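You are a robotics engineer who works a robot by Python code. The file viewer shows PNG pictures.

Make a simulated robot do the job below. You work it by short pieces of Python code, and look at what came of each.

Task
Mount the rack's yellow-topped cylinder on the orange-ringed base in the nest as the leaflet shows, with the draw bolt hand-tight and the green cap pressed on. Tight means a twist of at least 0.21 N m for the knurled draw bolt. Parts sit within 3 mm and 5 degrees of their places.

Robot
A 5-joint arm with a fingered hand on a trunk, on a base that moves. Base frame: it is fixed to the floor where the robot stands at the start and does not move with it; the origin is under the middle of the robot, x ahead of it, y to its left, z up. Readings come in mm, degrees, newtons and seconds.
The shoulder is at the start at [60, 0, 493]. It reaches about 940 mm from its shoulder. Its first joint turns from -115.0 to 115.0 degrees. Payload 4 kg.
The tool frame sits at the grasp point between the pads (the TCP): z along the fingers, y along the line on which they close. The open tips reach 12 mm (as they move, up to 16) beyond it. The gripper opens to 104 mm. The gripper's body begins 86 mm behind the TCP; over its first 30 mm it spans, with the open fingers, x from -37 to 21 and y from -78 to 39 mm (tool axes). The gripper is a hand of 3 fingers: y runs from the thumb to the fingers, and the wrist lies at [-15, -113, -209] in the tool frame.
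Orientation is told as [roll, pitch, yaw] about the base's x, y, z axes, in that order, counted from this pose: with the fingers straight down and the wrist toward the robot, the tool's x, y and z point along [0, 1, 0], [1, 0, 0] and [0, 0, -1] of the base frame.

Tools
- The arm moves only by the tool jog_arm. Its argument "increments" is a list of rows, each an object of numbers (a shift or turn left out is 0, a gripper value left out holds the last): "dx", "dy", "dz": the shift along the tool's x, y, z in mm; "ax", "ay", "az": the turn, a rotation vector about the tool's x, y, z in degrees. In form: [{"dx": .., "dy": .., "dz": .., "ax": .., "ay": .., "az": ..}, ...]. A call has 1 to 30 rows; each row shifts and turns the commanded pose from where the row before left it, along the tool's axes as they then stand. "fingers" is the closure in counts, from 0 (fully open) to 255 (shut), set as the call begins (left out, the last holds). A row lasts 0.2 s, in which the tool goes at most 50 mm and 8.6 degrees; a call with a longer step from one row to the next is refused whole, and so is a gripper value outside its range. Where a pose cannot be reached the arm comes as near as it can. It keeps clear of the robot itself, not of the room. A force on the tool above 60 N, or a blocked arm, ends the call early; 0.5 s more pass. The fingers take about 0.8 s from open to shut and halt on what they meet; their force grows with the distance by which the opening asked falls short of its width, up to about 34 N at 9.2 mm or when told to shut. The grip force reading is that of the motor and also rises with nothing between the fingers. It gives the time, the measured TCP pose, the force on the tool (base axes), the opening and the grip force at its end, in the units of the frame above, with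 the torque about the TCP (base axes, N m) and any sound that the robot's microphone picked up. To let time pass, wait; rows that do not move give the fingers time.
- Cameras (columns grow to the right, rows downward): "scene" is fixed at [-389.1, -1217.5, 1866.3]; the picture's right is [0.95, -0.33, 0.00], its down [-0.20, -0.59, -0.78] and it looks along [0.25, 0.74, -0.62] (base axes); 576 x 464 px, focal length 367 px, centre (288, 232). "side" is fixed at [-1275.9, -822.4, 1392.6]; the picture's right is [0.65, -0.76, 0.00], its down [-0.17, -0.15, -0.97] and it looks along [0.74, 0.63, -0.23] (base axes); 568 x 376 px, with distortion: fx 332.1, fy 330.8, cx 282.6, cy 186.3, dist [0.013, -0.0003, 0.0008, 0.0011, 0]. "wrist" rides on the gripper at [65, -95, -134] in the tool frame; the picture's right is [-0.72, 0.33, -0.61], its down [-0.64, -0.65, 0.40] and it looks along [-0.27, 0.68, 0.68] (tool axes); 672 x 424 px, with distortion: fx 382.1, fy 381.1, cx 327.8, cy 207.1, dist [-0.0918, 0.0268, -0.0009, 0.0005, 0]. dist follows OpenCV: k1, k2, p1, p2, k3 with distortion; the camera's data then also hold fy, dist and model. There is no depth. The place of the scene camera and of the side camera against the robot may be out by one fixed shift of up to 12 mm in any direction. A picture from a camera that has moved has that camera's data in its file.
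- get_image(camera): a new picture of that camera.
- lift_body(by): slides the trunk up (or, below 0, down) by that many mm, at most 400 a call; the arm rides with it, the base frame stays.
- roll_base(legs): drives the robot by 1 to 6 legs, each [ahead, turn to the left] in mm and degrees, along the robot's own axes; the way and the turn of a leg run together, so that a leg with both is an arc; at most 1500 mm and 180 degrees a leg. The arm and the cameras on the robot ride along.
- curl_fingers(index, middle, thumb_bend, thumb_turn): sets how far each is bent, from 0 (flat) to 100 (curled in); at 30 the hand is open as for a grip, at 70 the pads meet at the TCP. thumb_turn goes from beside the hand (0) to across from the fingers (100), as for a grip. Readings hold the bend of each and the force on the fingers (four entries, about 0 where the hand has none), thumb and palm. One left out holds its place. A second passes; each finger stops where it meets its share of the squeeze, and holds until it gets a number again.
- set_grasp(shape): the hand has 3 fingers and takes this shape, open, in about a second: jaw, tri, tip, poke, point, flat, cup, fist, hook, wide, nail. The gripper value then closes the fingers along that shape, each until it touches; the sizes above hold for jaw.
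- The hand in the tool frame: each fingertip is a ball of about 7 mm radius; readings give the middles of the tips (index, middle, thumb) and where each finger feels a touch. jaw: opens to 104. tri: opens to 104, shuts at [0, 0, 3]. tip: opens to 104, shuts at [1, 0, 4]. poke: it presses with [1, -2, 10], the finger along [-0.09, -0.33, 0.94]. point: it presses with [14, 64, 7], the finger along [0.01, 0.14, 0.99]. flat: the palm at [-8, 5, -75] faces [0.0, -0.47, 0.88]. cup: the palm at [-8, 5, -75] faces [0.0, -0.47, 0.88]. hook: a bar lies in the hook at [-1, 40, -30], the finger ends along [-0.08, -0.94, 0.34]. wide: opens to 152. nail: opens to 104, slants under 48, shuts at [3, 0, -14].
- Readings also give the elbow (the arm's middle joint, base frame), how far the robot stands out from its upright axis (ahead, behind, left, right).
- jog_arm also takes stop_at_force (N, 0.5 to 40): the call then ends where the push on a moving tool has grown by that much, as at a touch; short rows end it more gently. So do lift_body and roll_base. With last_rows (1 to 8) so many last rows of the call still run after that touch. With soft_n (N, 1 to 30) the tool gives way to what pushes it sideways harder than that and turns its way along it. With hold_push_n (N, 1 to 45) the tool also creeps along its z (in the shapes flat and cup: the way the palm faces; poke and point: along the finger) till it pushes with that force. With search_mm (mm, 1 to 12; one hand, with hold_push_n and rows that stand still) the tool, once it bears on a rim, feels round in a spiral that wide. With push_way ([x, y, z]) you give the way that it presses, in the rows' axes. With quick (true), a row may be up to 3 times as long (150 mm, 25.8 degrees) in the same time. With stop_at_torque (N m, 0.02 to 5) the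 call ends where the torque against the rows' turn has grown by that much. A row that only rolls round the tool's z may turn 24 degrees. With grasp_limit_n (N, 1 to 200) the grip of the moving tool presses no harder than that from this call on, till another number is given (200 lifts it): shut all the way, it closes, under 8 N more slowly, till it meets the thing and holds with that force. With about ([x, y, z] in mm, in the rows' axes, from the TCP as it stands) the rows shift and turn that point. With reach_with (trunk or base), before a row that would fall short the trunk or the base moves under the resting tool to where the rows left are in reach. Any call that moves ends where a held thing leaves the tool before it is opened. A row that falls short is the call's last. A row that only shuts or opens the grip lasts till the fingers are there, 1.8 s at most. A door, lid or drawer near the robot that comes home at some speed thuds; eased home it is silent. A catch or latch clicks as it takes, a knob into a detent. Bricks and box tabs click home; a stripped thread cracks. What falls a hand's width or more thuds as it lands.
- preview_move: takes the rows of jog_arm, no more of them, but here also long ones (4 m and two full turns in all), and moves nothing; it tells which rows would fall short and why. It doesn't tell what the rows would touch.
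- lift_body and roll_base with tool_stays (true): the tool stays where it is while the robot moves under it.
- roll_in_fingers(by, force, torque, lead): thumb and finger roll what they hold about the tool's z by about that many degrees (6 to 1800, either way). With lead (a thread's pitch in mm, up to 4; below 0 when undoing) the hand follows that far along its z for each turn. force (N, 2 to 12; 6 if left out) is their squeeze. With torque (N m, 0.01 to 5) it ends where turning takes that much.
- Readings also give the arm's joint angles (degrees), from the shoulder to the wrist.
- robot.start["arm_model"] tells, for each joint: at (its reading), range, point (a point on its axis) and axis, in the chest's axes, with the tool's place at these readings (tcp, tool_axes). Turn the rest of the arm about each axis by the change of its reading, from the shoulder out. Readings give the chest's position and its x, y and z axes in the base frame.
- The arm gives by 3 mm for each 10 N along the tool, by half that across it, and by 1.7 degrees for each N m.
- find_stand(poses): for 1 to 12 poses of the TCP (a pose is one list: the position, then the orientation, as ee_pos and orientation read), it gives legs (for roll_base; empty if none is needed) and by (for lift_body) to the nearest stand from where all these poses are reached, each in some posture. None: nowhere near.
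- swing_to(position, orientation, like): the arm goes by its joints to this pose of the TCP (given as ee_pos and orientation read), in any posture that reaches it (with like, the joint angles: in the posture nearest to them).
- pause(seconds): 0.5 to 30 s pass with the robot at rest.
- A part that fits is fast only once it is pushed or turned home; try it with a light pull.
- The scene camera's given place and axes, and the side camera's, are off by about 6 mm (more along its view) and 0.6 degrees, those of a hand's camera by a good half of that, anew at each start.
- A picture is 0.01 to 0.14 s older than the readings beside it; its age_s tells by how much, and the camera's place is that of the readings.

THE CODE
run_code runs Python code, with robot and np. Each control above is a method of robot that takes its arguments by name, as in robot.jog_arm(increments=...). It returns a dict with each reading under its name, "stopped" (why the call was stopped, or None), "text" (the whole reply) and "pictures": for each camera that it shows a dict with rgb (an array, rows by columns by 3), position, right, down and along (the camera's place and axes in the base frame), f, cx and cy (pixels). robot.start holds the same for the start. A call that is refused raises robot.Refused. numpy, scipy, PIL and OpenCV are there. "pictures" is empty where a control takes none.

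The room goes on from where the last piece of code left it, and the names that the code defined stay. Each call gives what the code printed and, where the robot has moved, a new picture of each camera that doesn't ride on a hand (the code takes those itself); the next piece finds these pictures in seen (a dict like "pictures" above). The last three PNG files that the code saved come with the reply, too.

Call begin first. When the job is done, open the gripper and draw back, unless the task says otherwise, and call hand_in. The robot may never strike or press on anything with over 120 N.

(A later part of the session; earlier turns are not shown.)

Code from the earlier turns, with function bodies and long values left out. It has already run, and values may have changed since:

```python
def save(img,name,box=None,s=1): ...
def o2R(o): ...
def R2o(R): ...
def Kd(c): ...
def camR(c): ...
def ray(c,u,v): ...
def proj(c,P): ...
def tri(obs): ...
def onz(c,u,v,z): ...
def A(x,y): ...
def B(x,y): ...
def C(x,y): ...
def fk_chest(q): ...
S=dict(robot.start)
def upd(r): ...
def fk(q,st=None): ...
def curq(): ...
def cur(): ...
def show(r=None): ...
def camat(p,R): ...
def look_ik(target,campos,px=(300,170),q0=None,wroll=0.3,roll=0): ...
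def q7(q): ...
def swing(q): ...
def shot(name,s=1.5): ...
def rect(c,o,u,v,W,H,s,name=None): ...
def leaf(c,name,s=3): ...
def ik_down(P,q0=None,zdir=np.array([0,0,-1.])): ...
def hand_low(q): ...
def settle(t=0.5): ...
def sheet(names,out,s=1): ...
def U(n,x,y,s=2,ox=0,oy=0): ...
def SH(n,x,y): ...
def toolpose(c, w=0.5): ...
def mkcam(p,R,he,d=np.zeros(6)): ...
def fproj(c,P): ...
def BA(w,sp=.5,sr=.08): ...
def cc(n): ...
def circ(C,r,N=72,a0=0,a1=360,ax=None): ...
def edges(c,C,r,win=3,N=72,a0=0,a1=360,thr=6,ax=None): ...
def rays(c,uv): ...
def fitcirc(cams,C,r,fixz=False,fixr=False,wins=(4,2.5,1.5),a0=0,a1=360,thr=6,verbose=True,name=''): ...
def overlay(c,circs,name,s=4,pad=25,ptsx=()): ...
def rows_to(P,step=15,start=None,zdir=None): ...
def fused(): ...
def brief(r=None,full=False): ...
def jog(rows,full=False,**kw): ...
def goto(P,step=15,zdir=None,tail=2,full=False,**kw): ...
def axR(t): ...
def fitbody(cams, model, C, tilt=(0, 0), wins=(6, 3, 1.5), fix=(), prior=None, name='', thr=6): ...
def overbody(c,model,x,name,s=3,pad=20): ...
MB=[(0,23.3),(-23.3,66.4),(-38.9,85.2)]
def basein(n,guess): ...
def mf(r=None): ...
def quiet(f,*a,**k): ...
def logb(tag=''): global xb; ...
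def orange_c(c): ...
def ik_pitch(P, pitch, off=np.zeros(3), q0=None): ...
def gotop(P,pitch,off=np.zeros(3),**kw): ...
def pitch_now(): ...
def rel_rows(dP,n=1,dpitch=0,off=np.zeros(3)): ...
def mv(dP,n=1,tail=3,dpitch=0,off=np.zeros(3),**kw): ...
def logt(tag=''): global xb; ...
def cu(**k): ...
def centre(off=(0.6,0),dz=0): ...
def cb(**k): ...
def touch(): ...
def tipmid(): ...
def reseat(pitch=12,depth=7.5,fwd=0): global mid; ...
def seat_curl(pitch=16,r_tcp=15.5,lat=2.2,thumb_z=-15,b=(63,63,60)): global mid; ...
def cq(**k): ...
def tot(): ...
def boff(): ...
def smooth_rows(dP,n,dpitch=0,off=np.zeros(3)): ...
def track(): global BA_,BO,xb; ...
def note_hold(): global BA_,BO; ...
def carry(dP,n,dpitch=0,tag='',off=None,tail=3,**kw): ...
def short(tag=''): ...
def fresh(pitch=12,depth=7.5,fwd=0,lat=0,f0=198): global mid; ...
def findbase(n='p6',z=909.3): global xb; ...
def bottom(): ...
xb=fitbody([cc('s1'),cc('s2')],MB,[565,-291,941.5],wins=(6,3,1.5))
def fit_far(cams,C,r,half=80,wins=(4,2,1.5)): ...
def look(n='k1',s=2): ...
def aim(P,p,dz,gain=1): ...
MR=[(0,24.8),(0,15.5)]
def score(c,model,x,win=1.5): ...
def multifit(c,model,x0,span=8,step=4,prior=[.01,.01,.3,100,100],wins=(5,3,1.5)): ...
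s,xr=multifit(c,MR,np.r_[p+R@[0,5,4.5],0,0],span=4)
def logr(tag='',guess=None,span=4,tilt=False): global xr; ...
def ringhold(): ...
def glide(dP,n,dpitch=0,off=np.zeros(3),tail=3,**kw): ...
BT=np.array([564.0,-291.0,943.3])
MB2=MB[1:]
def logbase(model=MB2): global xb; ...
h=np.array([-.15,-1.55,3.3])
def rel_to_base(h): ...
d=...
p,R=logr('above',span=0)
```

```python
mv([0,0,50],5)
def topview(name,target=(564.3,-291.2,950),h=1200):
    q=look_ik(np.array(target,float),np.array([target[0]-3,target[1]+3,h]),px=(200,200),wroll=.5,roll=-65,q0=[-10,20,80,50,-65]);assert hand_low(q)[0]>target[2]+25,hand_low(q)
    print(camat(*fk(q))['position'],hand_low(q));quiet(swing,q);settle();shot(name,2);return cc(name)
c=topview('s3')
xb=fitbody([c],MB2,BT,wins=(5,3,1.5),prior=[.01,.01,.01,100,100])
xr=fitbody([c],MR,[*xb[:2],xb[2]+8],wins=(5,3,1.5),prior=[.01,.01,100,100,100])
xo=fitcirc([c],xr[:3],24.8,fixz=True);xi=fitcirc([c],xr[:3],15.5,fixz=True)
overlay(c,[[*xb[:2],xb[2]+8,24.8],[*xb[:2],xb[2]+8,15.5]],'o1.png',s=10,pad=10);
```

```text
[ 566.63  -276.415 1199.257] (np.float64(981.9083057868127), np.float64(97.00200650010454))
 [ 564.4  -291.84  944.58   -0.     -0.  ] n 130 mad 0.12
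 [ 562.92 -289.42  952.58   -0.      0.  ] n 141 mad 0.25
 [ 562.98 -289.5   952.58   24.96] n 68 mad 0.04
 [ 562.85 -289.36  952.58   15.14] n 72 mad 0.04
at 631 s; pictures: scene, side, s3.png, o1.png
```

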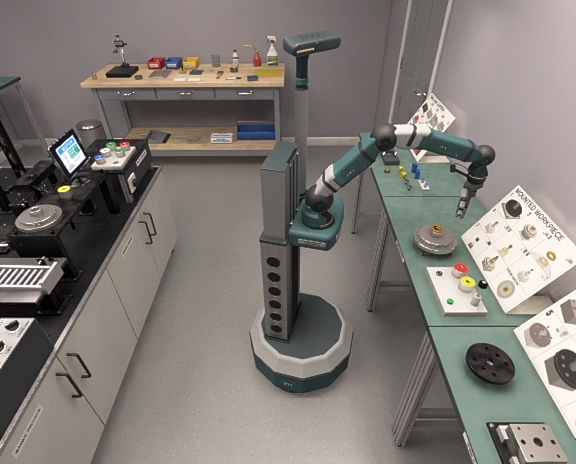

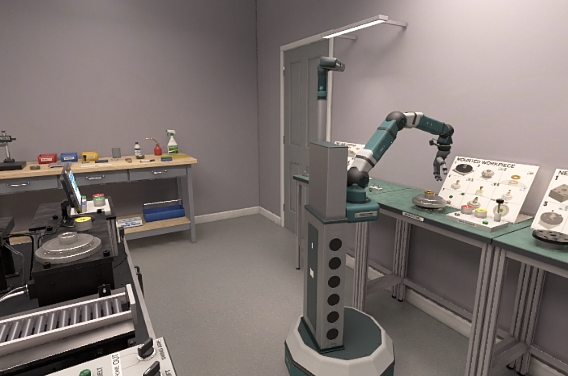

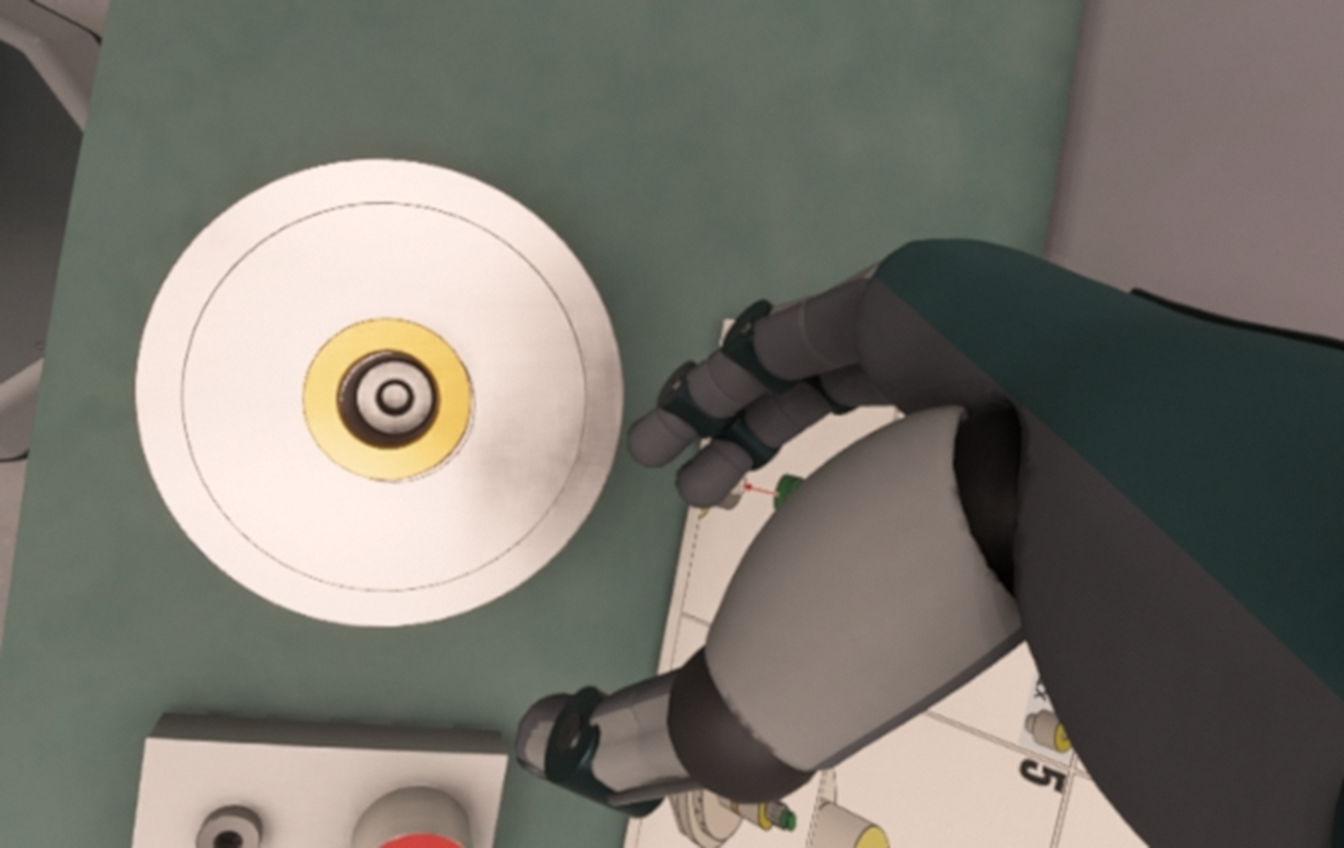

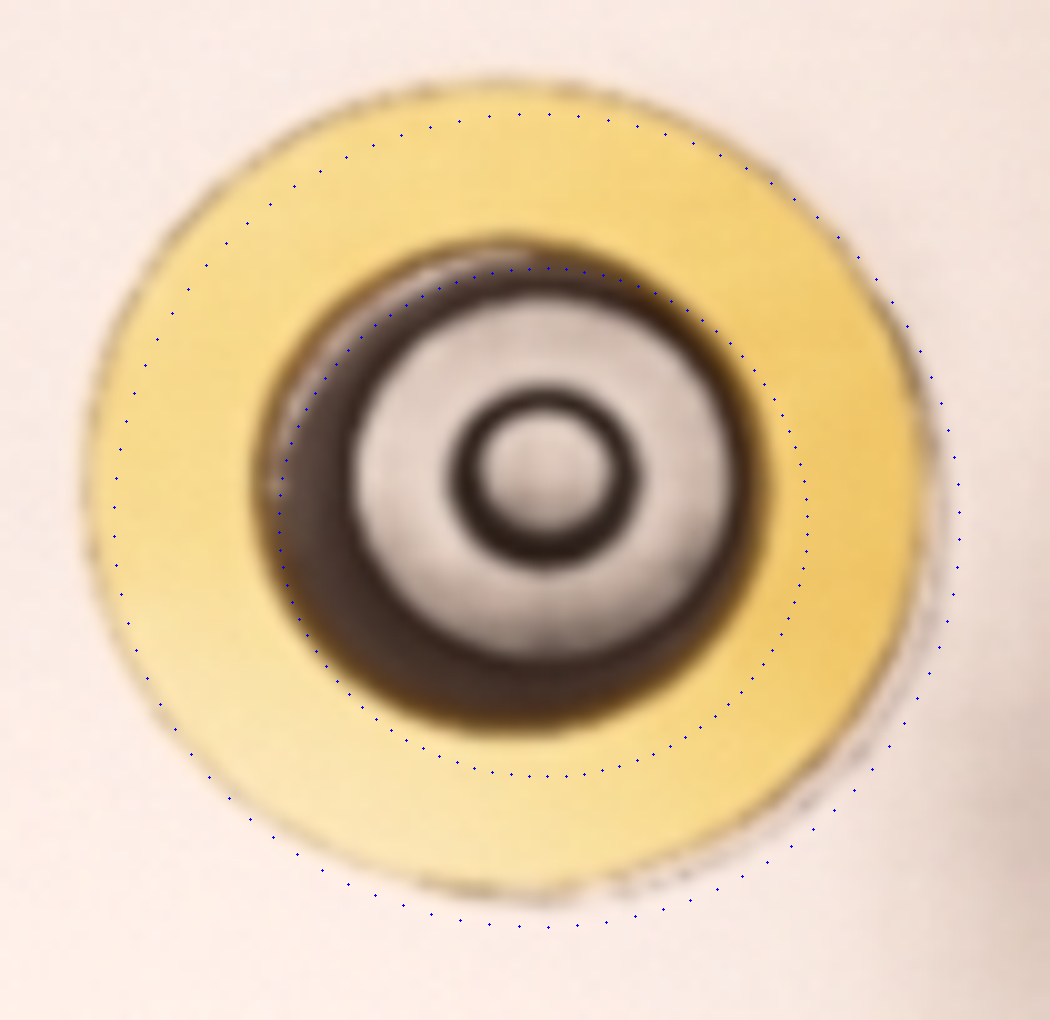

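```python
import inspect
c=shot('t1',2);c=cc('t1')
xb=fitbody([c],MB2,[564.4,-291.8,943.3],prior=[.01,.01,100,100,100],name='base')
xr=fitbody([c],MR,[562.9,-289.4,951],prior=[.01,.01,100,100,100],name='ring')
overlay(c,[np.r_[xr[:3],24.8],np.r_[xr[:3],15.5],np.r_[xb[:2],943.3,15]],'o1.png',s=6)
im=overlay(c,[np.r_[xr[:3],24.8]],None,s=6,pad=25)
print(cur(), S['text'])
```

```text
base [ 564.36 -291.62  943.3     0.      0.  ] n 135 mad 0.35
ring [ 562.9  -289.34  951.     -0.      0.  ] n 143 mad 0.24
(array([ 610.2, -332.2, 1035.3]), array([[-0.645,  0.627, -0.437],
       [ 0.764,  0.508, -0.399],
       [-0.028, -0.591, -0.806]])) time_s: 631.2
ee_pos: [610.2, -332.2, 1035.3]
orientation: [-2.0, 36.2, 39.0]
contact_force: [-0.5, -0.3, 0.0]
mean force: [0.18, 0.5, 0.16]
moment: [-0.03, -0.02, 0.02]
finger_gap: 61.4
grasp_force: 0.0
shape: tri
bend: [46.0, 46.0, 47.0, 99.0]
finger forces: [0.1, 0.0, 0.0, 0.0, 0.0, 0.0]
fingertips: [[8.8, 38.3, 3.8], [-7.8, 38.1, 4.0], [0.1, -39.5, 3.0]]
joint angles: [-10.1, 32.7, 0.0, 72.5, 0.0, 73.0, -64.5]
elbow: [318.6, -170.5, 1326.6]
trunk travel left (down, up): [-576.0, 414.0]
robot x, y, heading: [77.6, -51.8, -34.5]
stands out: [665.0, 286.0, 326.0, 326.0]
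chest position: [73.9, -51.0, 1062.4]
chest axes: [[0.8252, -0.5648, 0.0], [0.5648, 0.8252, -0.0001], [0.0001, 0.0001, 1.0]]
at 631 s; pictures: t1.png, o1.png
```

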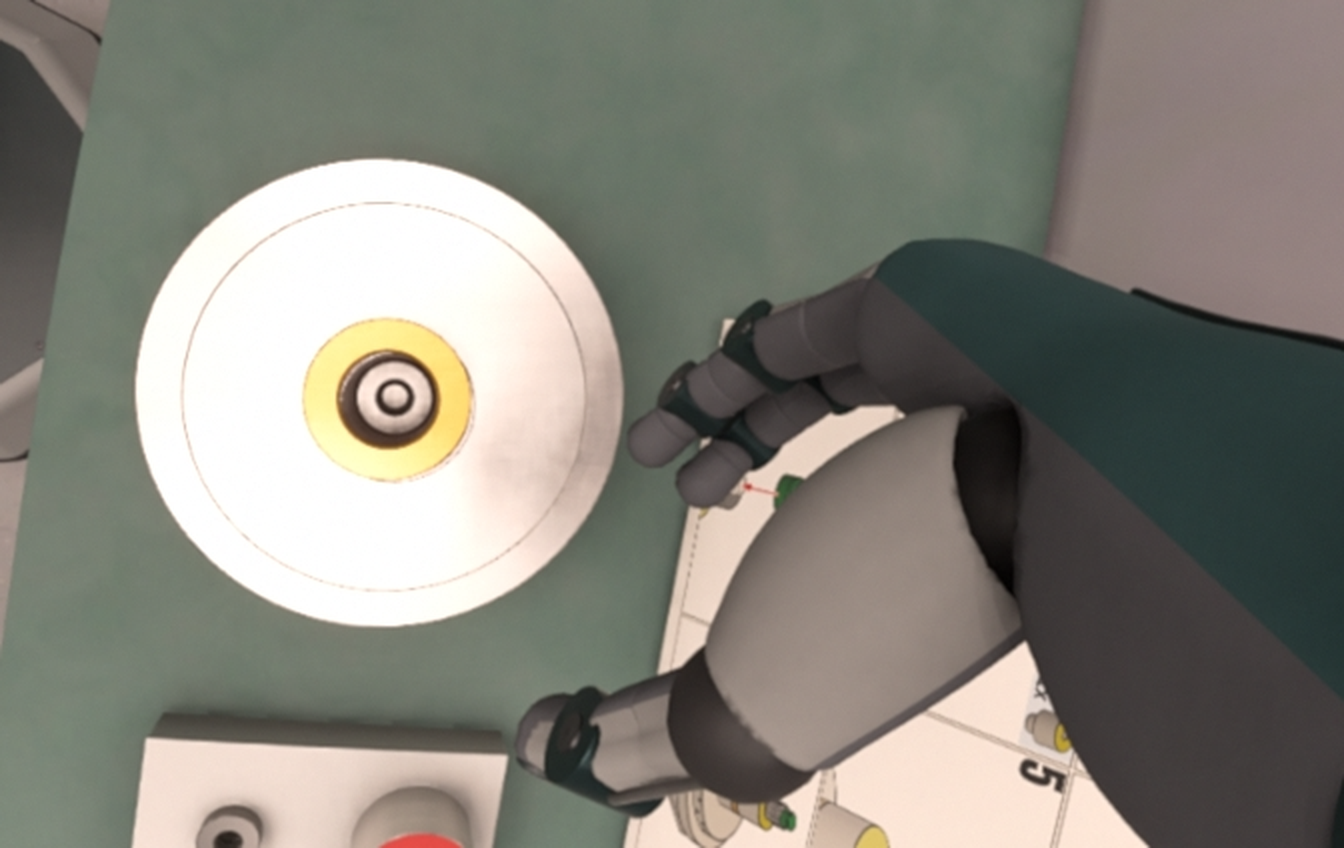

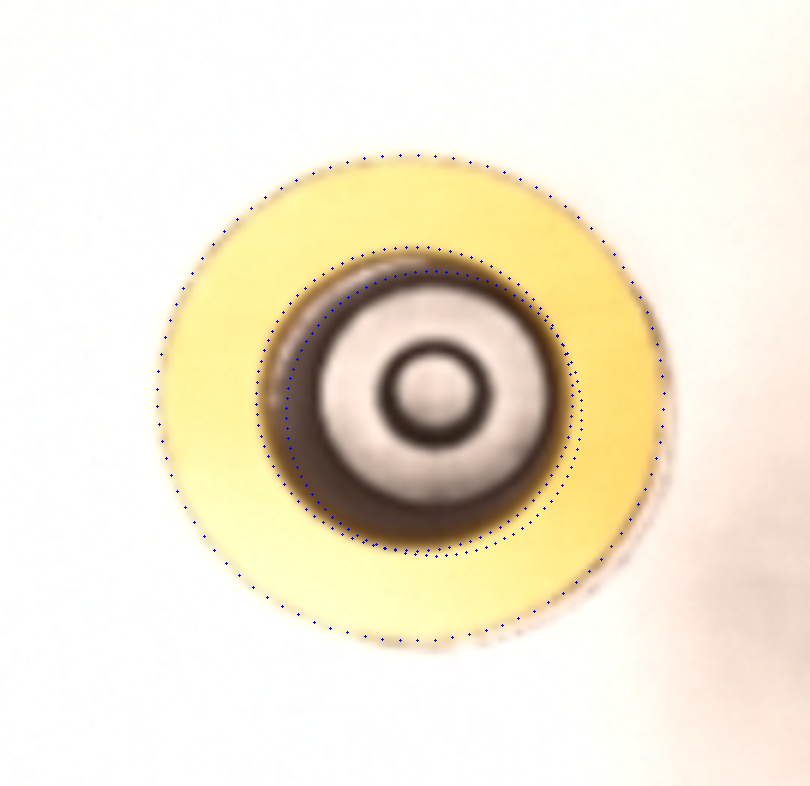

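```python
AX=np.array([564.4,-291.6]); u=np.array([-1.46,2.28]);u/=np.linalg.norm(u)
def tcp_for(tip_local,W):
    P=np.array(W,float)
    for i in range(5):
        p,R=fk(ik_down(P));P=np.array(W)-R@np.array(tip_local)
    return P
TH=np.array([0.1,-39.5,3.0])
P0=tcp_for(TH,np.r_[AX+u*39,943.3]);print(P0)
swing(ik_down(P0+[0,0,60]));settle()
goto(P0+[0,0,20],step=10);settle()
c,(p,R)=look('k1');print(p,R@TH+p,np.linalg.norm((R@TH+p)[:2]-AX))
print(quiet(fitbody,[c],MB2,[564.4,-291.8,943.3],prior=[.01,.01,100,100,100],name='base'))
```

```text
[ 579.295 -275.174  946.304]
{'stopped': None, 'time_s': 632.9, 'ee_pos': [579.3, -276.0, 1005.7], 'orientation': [-0.1, -0.1, -24.5], 'contact_force': [-0.7, 0.0, -0.1], 'moment': [-0.02, 0.03, 0.02], 'finger_gap': 61.4, 'grasp_force': 0.1, 'joint angles': [-9.9, 6.0, 0.0, 120.6, 0.0, 16.3, 0.0], 'robot x, y, heading': [77.7, -51.8, -34.5], 'chest position': [73.8, -51.0, 1062.4]}
stop None p [579.8, -274.8, 966.2] o [-0.2, 0.1, -24.4] F [-0.3, -0.5, -0.9] M [0.02, 0.01, 0.01] gap 61.4 gf 0.1
    ['mean force: [0.25, -0.17, 0.01]', "joints allow a turn about the tool's z of: [0.0, 0.0]"]
[ 579.892 -274.834  966.607] [ 543.943 -258.456  963.66 ] 38.94854032414653
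[ 563.996 -290.357  943.3     -0.       0.   ]
at 635 s; pictures: scene, side, k1.png
```

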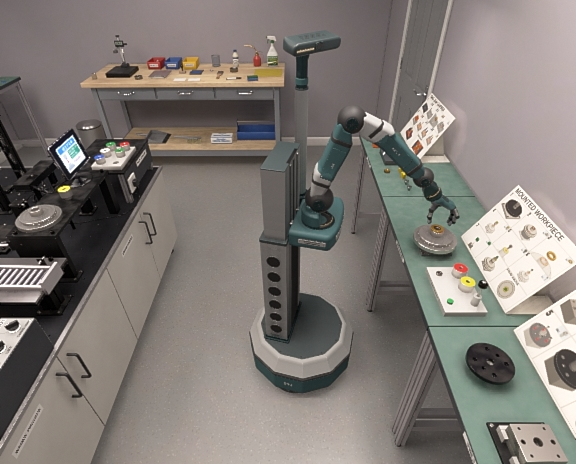

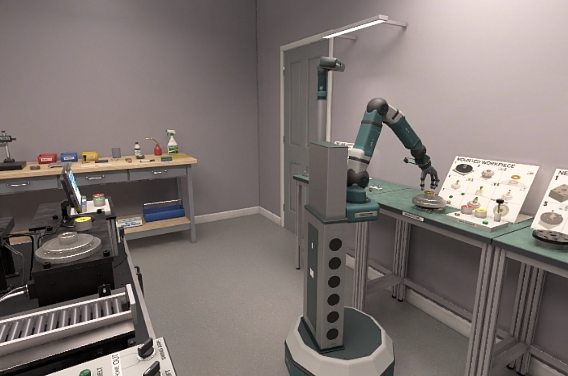

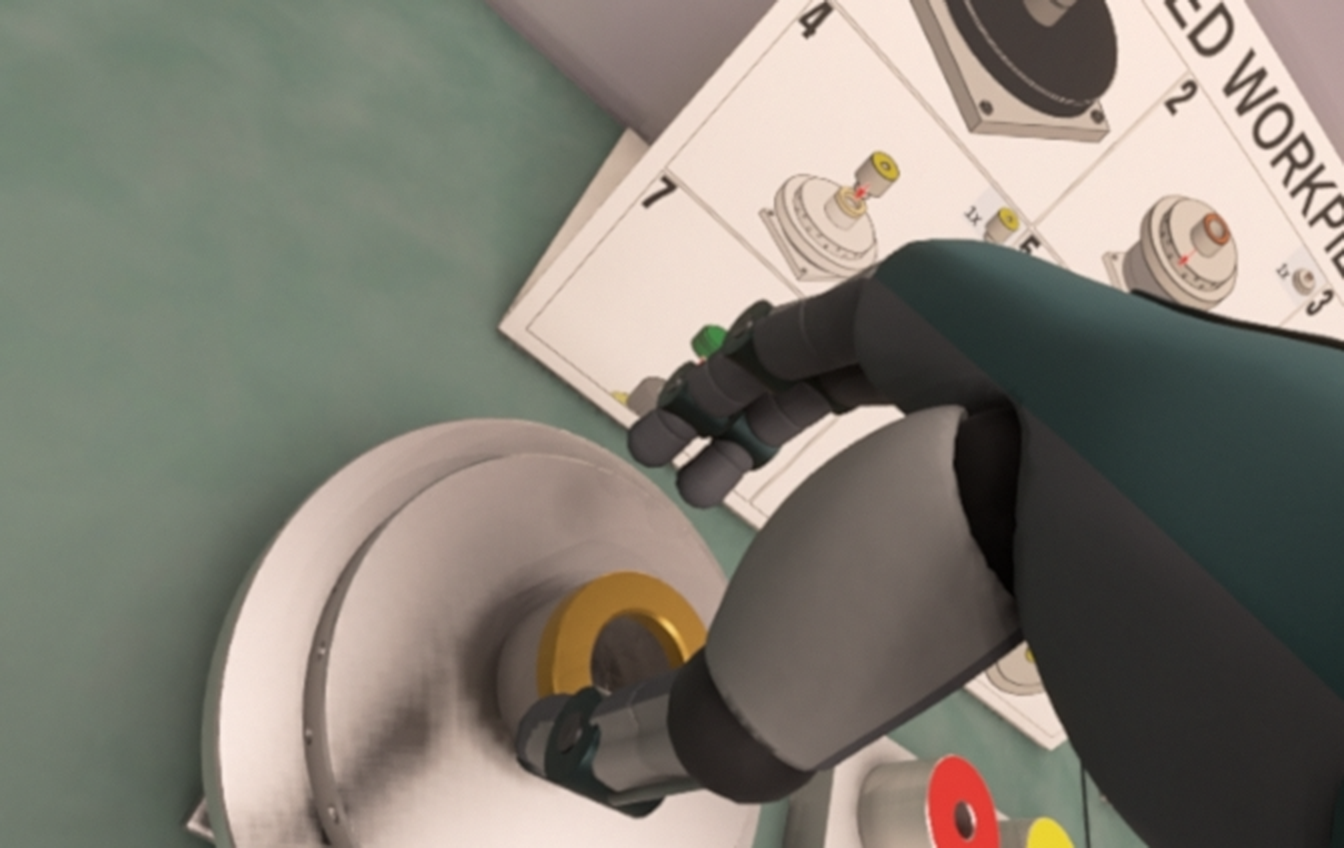

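```python
goto(P0,step=5);settle()
p,R=fused();print(p,R@TH+p,mf(),touch())
for i in range(10):
    mv(np.r_[-u*1.2,0],n=1,tail=3)
    p,R=fused();t=R@TH+p
    print(i,t.round(1),'rad %.1f'%np.linalg.norm(t[:2]-AX),mf(),S['finger_forces'] if 'finger_forces' in S else [l for l in S['text'].split('\n') if l.startswith('finger forces')],touch())
    if np.dot(mf()[:2],u)>1.6: break
c,(p,R)=look('k1')
```

```text
stop None p [579.7, -273.8, 945.2] o [0.2, -0.1, -24.5] F [0.2, -0.6, -0.3] M [0.0, 0.0, 0.01] gap 61.4 gf 0.0
    ['mean force: [-0.09, 0.11, -0.44]', "joints allow a turn about the tool's z of: [0.0, 0.0]"]
[ 579.468 -274.595  945.516] [ 543.564 -258.146  942.421] [ 0.15 -0.16  0.24] []
0 [ 543.8 -259.1  942.8] rad 38.5 [ 0.06 -0.07 -0.22] ['finger forces: [0.0, 0.0, 0.0, 0.1, 0.0, 0.0]'] []
1 [ 545.2 -259.8  942.3] rad 37.1 [ 0.05 -0.11  0.12] ['finger forces: [0.0, 0.0, 0.0, 0.0, 0.1, 0.0]'] []
2 [ 545.2 -261.1  942.5] rad 36.0 [ 0.1   0.19 -0.42] ['finger forces: [0.0, 0.1, 0.0, 0.0, 0.0, 0.1]'] []
3 [ 545.3 -261.6  942.6] rad 35.6 [-0.22  0.26  0.49] ['finger forces: [0.0, 0.0, 0.1, 0.1, 0.2, 0.0]'] []
4 [ 546.1 -263.2  941.7] rad 33.8 [-0.26  0.13  0.48] ['finger forces: [0.0, 0.1, 0.0, 0.0, 0.2, 0.0]'] []
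5 [ 546.5 -263.9  941.8] rad 33.0 [-0.11  0.06  0.21] ['finger forces: [0.0, 0.1, 0.0, 0.0, 0.2, 0.0]'] []
6 [ 547.4 -264.8  942.9] rad 31.7 [ 0.27  0.21 -0.18] ['finger forces: [0.1, 0.1, 0.0, 0.1, 0.5, 0.0]'] ['touch: [-, -, [-4.2, -32.7, 4.2]]']
7 [ 548.8 -265.7  942.5] rad 30.2 [-0.81  1.48 -0.14] ['finger forces: [0.0, 0.0, 0.0, 0.1, 1.6, 0.0]'] ['touch: [-, -, [-3.8, -34.2, 3.1]]']
at 644 s; pictures: scene, side, k1.png
```

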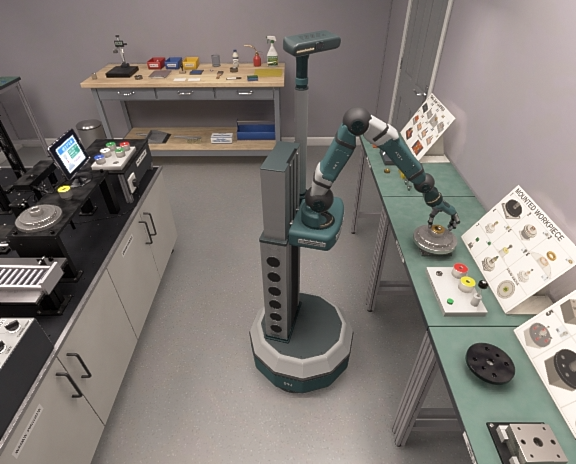

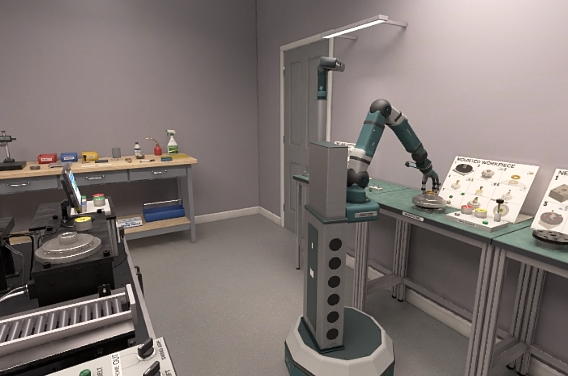

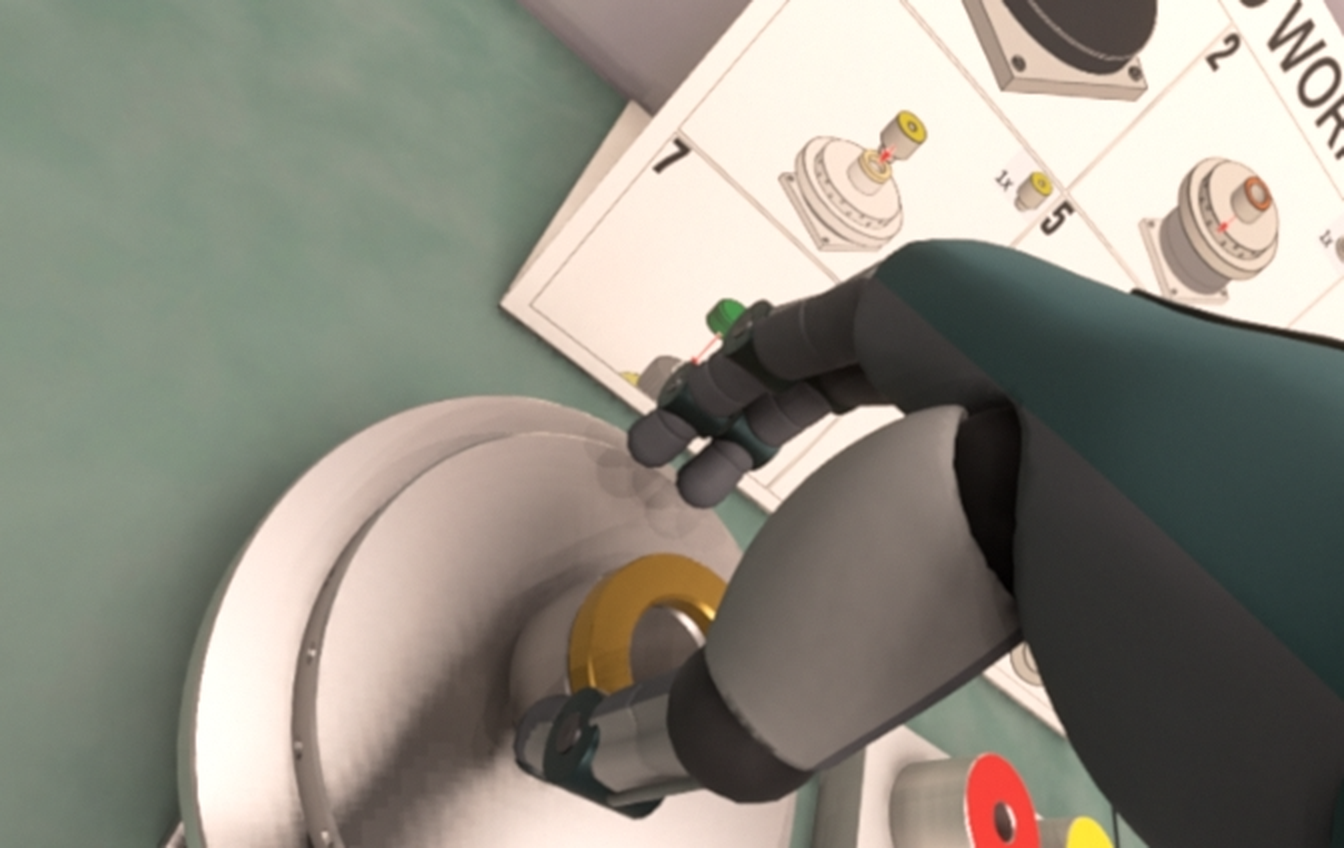

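```python
glide(np.r_[u*8,0],3);glide([0,0,60],5)
c=topview('t2')
xb=fitbody([c],MB2,[564.4,-291.8,943.3],prior=[.01,.01,100,100,100],name='base')
s,xr=multifit(c,MR,[564,-291,951,0,0],span=2,step=2,prior=[.01,.01,100,100,100]);print(xr)
overlay(c,[np.r_[xr[:3],24.8],np.r_[xr[:3],15.5],np.r_[xb[:2],943.3,15]],'o1.png',s=6);
```

```text
[ 566.63  -276.415 1199.257] (np.float64(981.9083057868127), np.float64(97.00200650010454))
base [ 564.41 -292.14  943.3    -0.     -0.  ] n 127 mad 0.13
[ 564.799 -292.548  951.      -0.       0.   ]
at 650 s; pictures: scene, side, t2.png, o1.png
```

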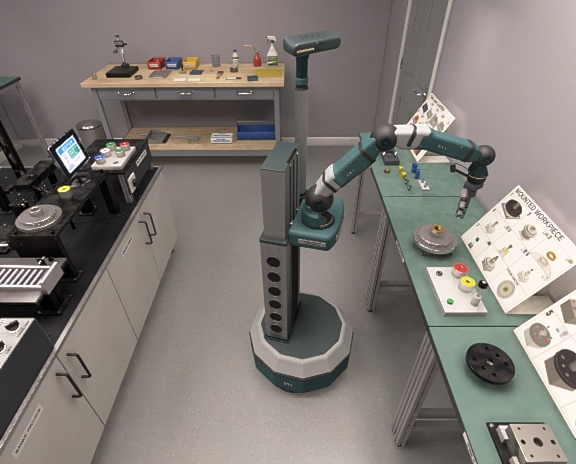

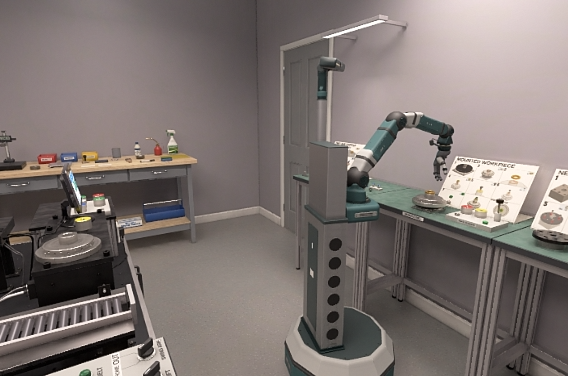

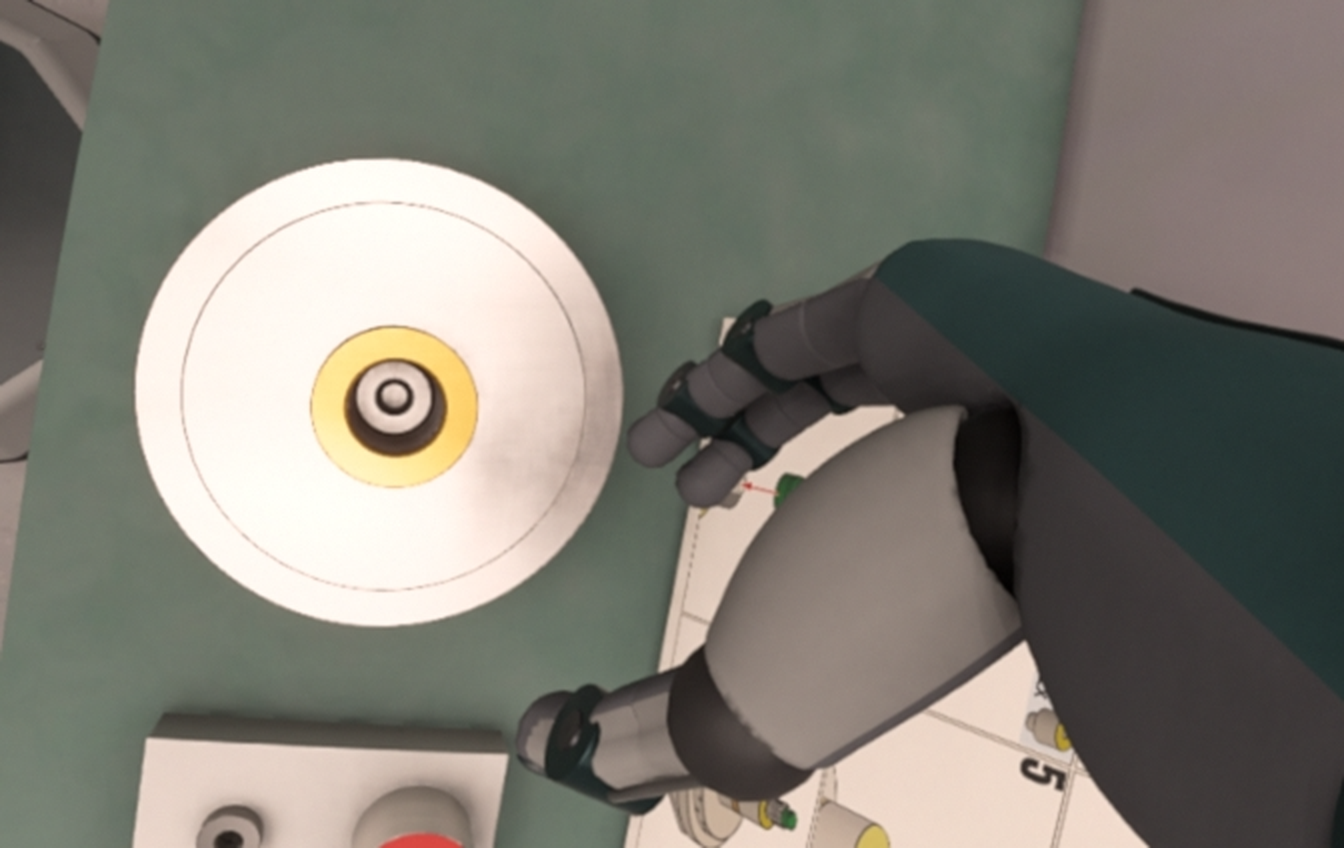

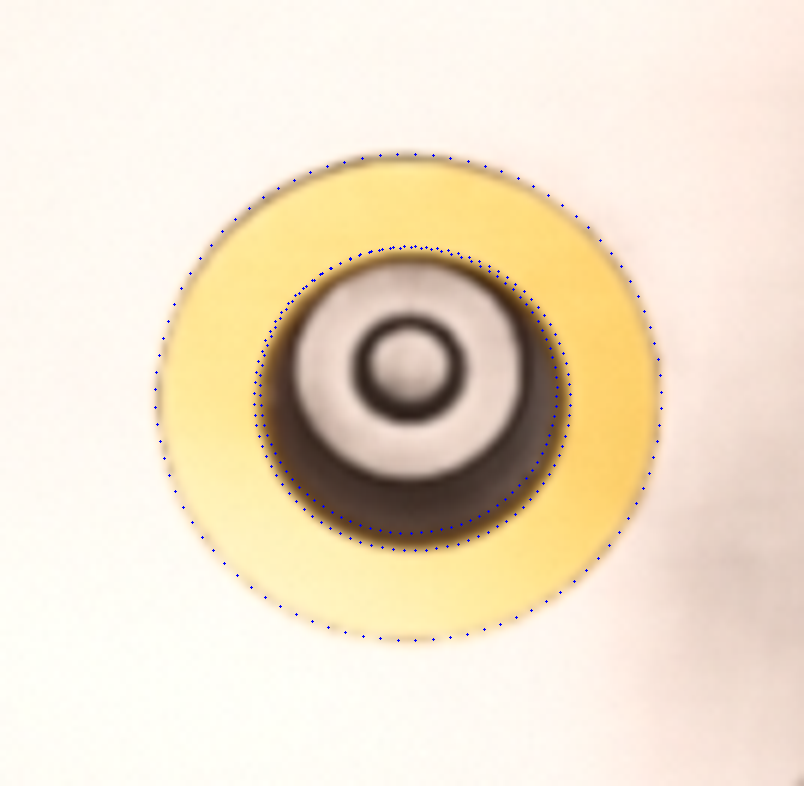

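```python
AX=np.array([564.4,-291.9])
swing(ik_down(np.array([500,-380,1060.])))
jog([{}]*4,fingers=60)
CY=np.array([511.9,-549.0,907.7])
swing(ik_down(CY+[0,0,140]));settle()
c,(p,R)=look('y1');print(p,R2o(R))
MC=[(0,24.0),(0,7.0)]
x=fitcirc([c],CY,24,fixz=True,name='top');x2=fitcirc([c],CY,7,fixz=True,name='hole')
overlay(c,[x,x2],'o1.png',s=6);
print((np.array([491,-620.7,983])-p)@R)
```

```text
{'stopped': None, 'time_s': 651.4, 'ee_pos': [501.3, -379.9, 1059.7], 'orientation': [0.2, 0.0, -40.1], 'contact_force': [-0.4, -0.1, 0.7], 'moment': [-0.02, 0.0, -0.04], 'finger_gap': 61.8, 'grasp_force': 0.1, 'joint angles': [5.5, -0.6, 0.0, 118.6, 0.0, 25.0, 0.4], 'robot x, y, heading': [77.7, -51.8, -34.5], 'chest position': [74.0, -51.1, 1062.4]}
stop None p [500.9, -380.3, 1059.6] o [0.0, 0.1, -39.8] F [-0.1, 0.8, 0.1] M [0.01, 0.02, 0.03] gap 80.3 gf 0.1
    ['mean force: [0.14, 0.05, 0.16]', "joints allow a turn about the tool's z of: [0.0, 0.0]"]
{'stopped': None, 'time_s': 654.0, 'ee_pos': [512.6, -548.1, 1048.0], 'orientation': [-0.1, 0.1, -51.4], 'contact_force': [0.6, -0.1, -0.3], 'moment': [0.01, 0.03, 0.02], 'finger_gap': 80.5, 'grasp_force': 0.1, 'joint angles': [17.1, 20.4, 0.0, 93.8, 0.0, 28.9, -0.1], 'robot x, y, heading': [77.6, -51.8, -34.5], 'chest position': [73.9, -51.3, 1062.4]}
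[ 512.338 -547.68  1048.292] [ -0.134  -0.008 -51.397]
top [ 511.73 -547.7   907.7    24.69] n 72 mad 0.11
hole [ 511.83 -547.52  907.7     7.37] n 72 mad 0.05
[-62.081  43.742  65.443]
at 655 s; pictures: scene, side, y1.png, o1.png
```

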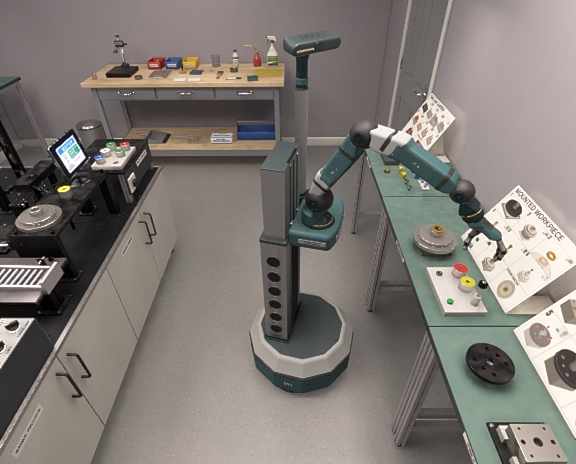

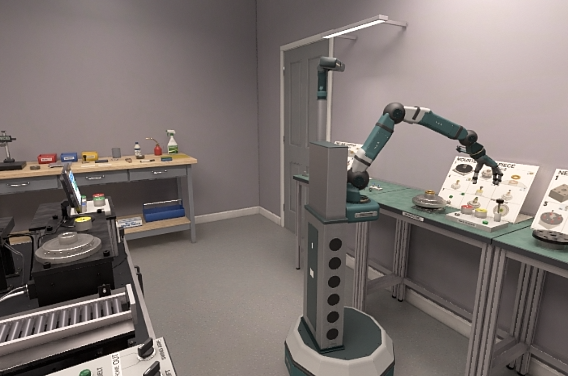

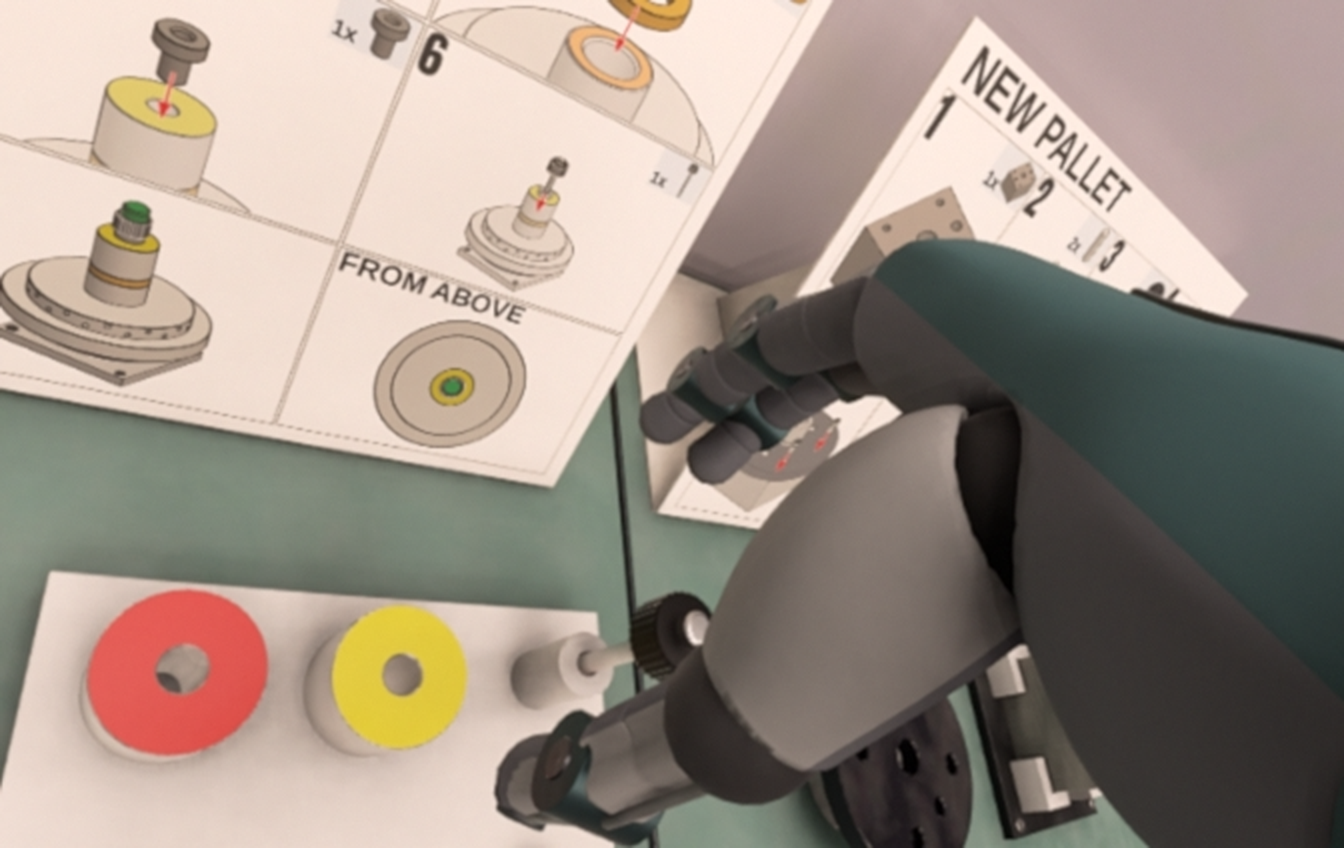

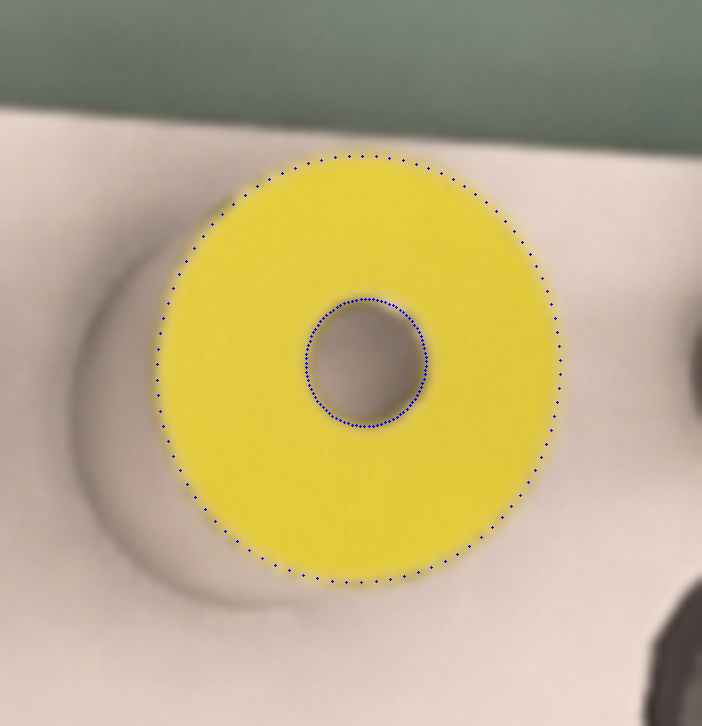

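```python
def seeCY(n='k1',x0=None):
    c,(p,R)=look(n)
    s,x=multifit(c,[(0,24.7),(0,7.3)],np.r_[CY if x0 is None else x0,0,0],span=2,step=2,prior=[.01,.01,100,100,100],wins=(3,2,1.5))
    print('p',p.round(1),R2o(R).round(1),'cyl',x[:3].round(1),'in tool',((x[:3]-p)@R).round(1),'score %.2f'%s)
    return c,p,R,x
for z in (990,950,925):
    quiet(goto,np.r_[511.8,-548.3,z],step=10,stop_at_force=6);settle()
    c,p,R,x=seeCY();print(S['stopped'],mf())
overbody(c,[(0,24.7),(0,7.3),(-35.2,25)],x,'o1.png')
```

```text
p [ 511.9 -549.   988.9] [ -0.1  -0.  -51.4] cyl [ 511.8 -548.5  907.7] in tool [ 0.4 -0.6 81.2] score 112.00
None [-0.2  -0.07 -0.21]
p [ 512.9 -548.9  950.7] [  0.2   0.  -51.7] cyl [ 512.1 -549.2  907.7] in tool [-0.9 -0.2 43. ] score 108.00
None [-0.22  0.18  0.18]
p [ 510.6 -547.7  924.9] [  0.2   0.1 -51.7] cyl [ 511.1 -549.5  907.7] in tool [-0.8  1.8 17.2] score 96.00
None [ 0.16 -0.31 -0.07]
at 663 s; pictures: scene, side, k1.png, o1.png
```

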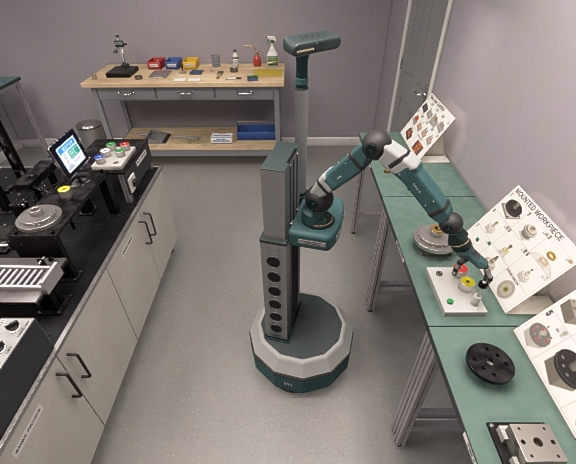

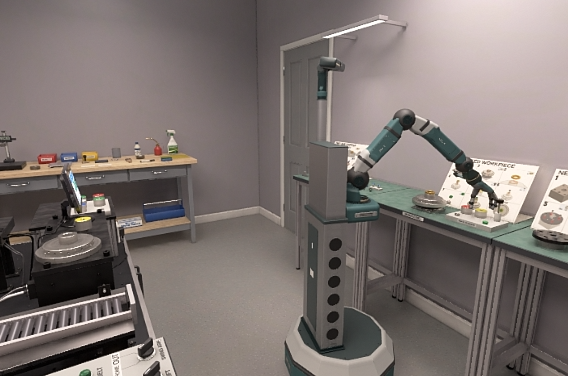

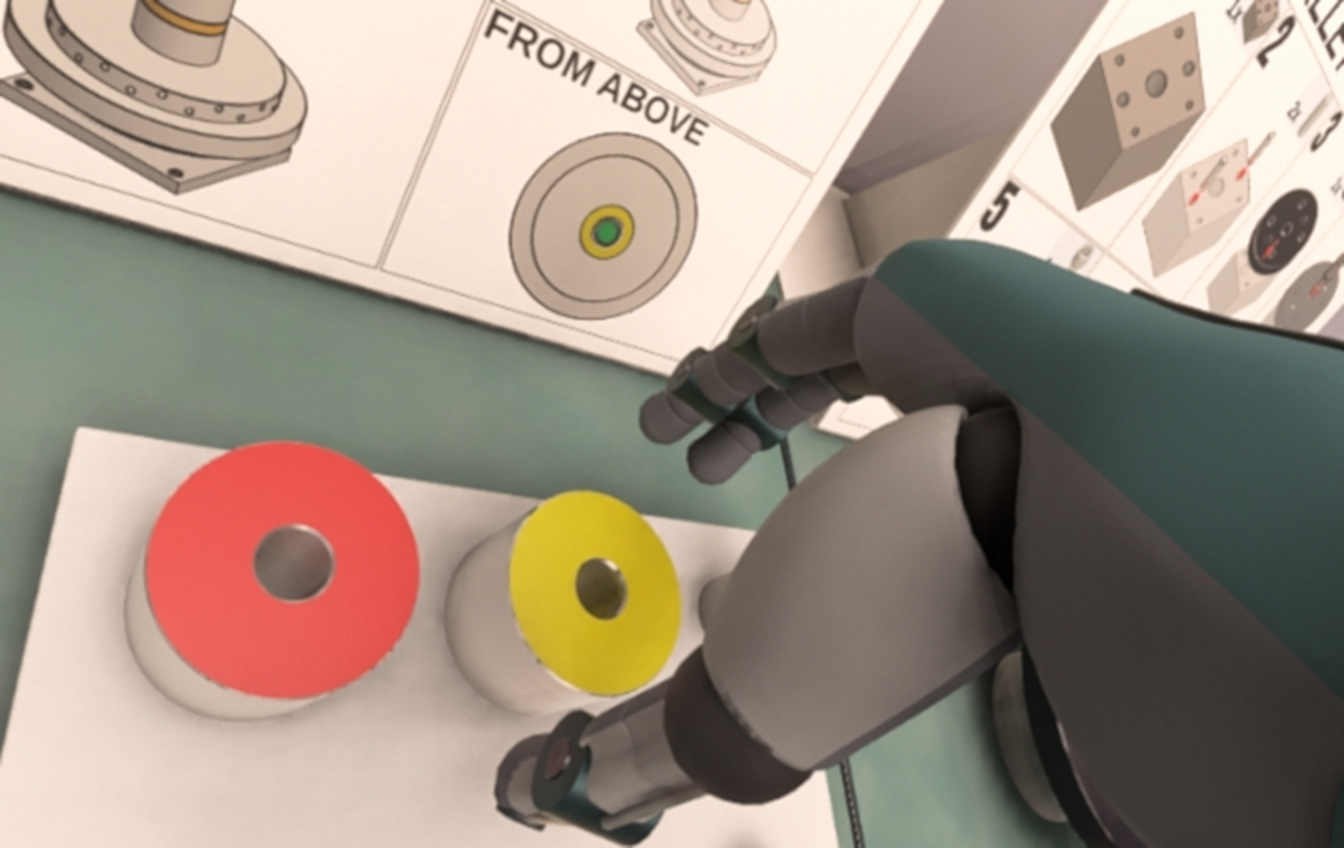

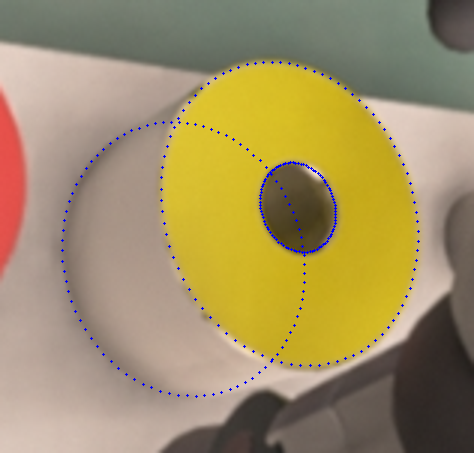

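```python
for z in (910,898):
    d=(x[:3]-p);mv([d[0],d[1],z-p[2]],n=3,stop_at_force=6);settle()
    c,p,R,x=seeCY();print(S['stopped'],mf(),touch())
overbody(c,[(0,24.7),(0,7.3),(-35.2,25)],x,'o1.png')
```

```text
p [ 511.3 -549.8  911.4] [  0.1   0.1 -51.8] cyl [ 511.5 -550.5  907.7] in tool [-0.3  0.7  3.7] score 67.00
None [-0.18 -0.19  0.37] []
p [ 511.8 -550.1  895.7] [  0.1   0.  -51.7] cyl [ 511.6 -548.4  907.7] in tool [  1.   -1.4 -11.9] score 84.00
None [ 0.18 -0.02 -0.07] []
at 667 s; pictures: scene, side, k1.png, o1.png
```

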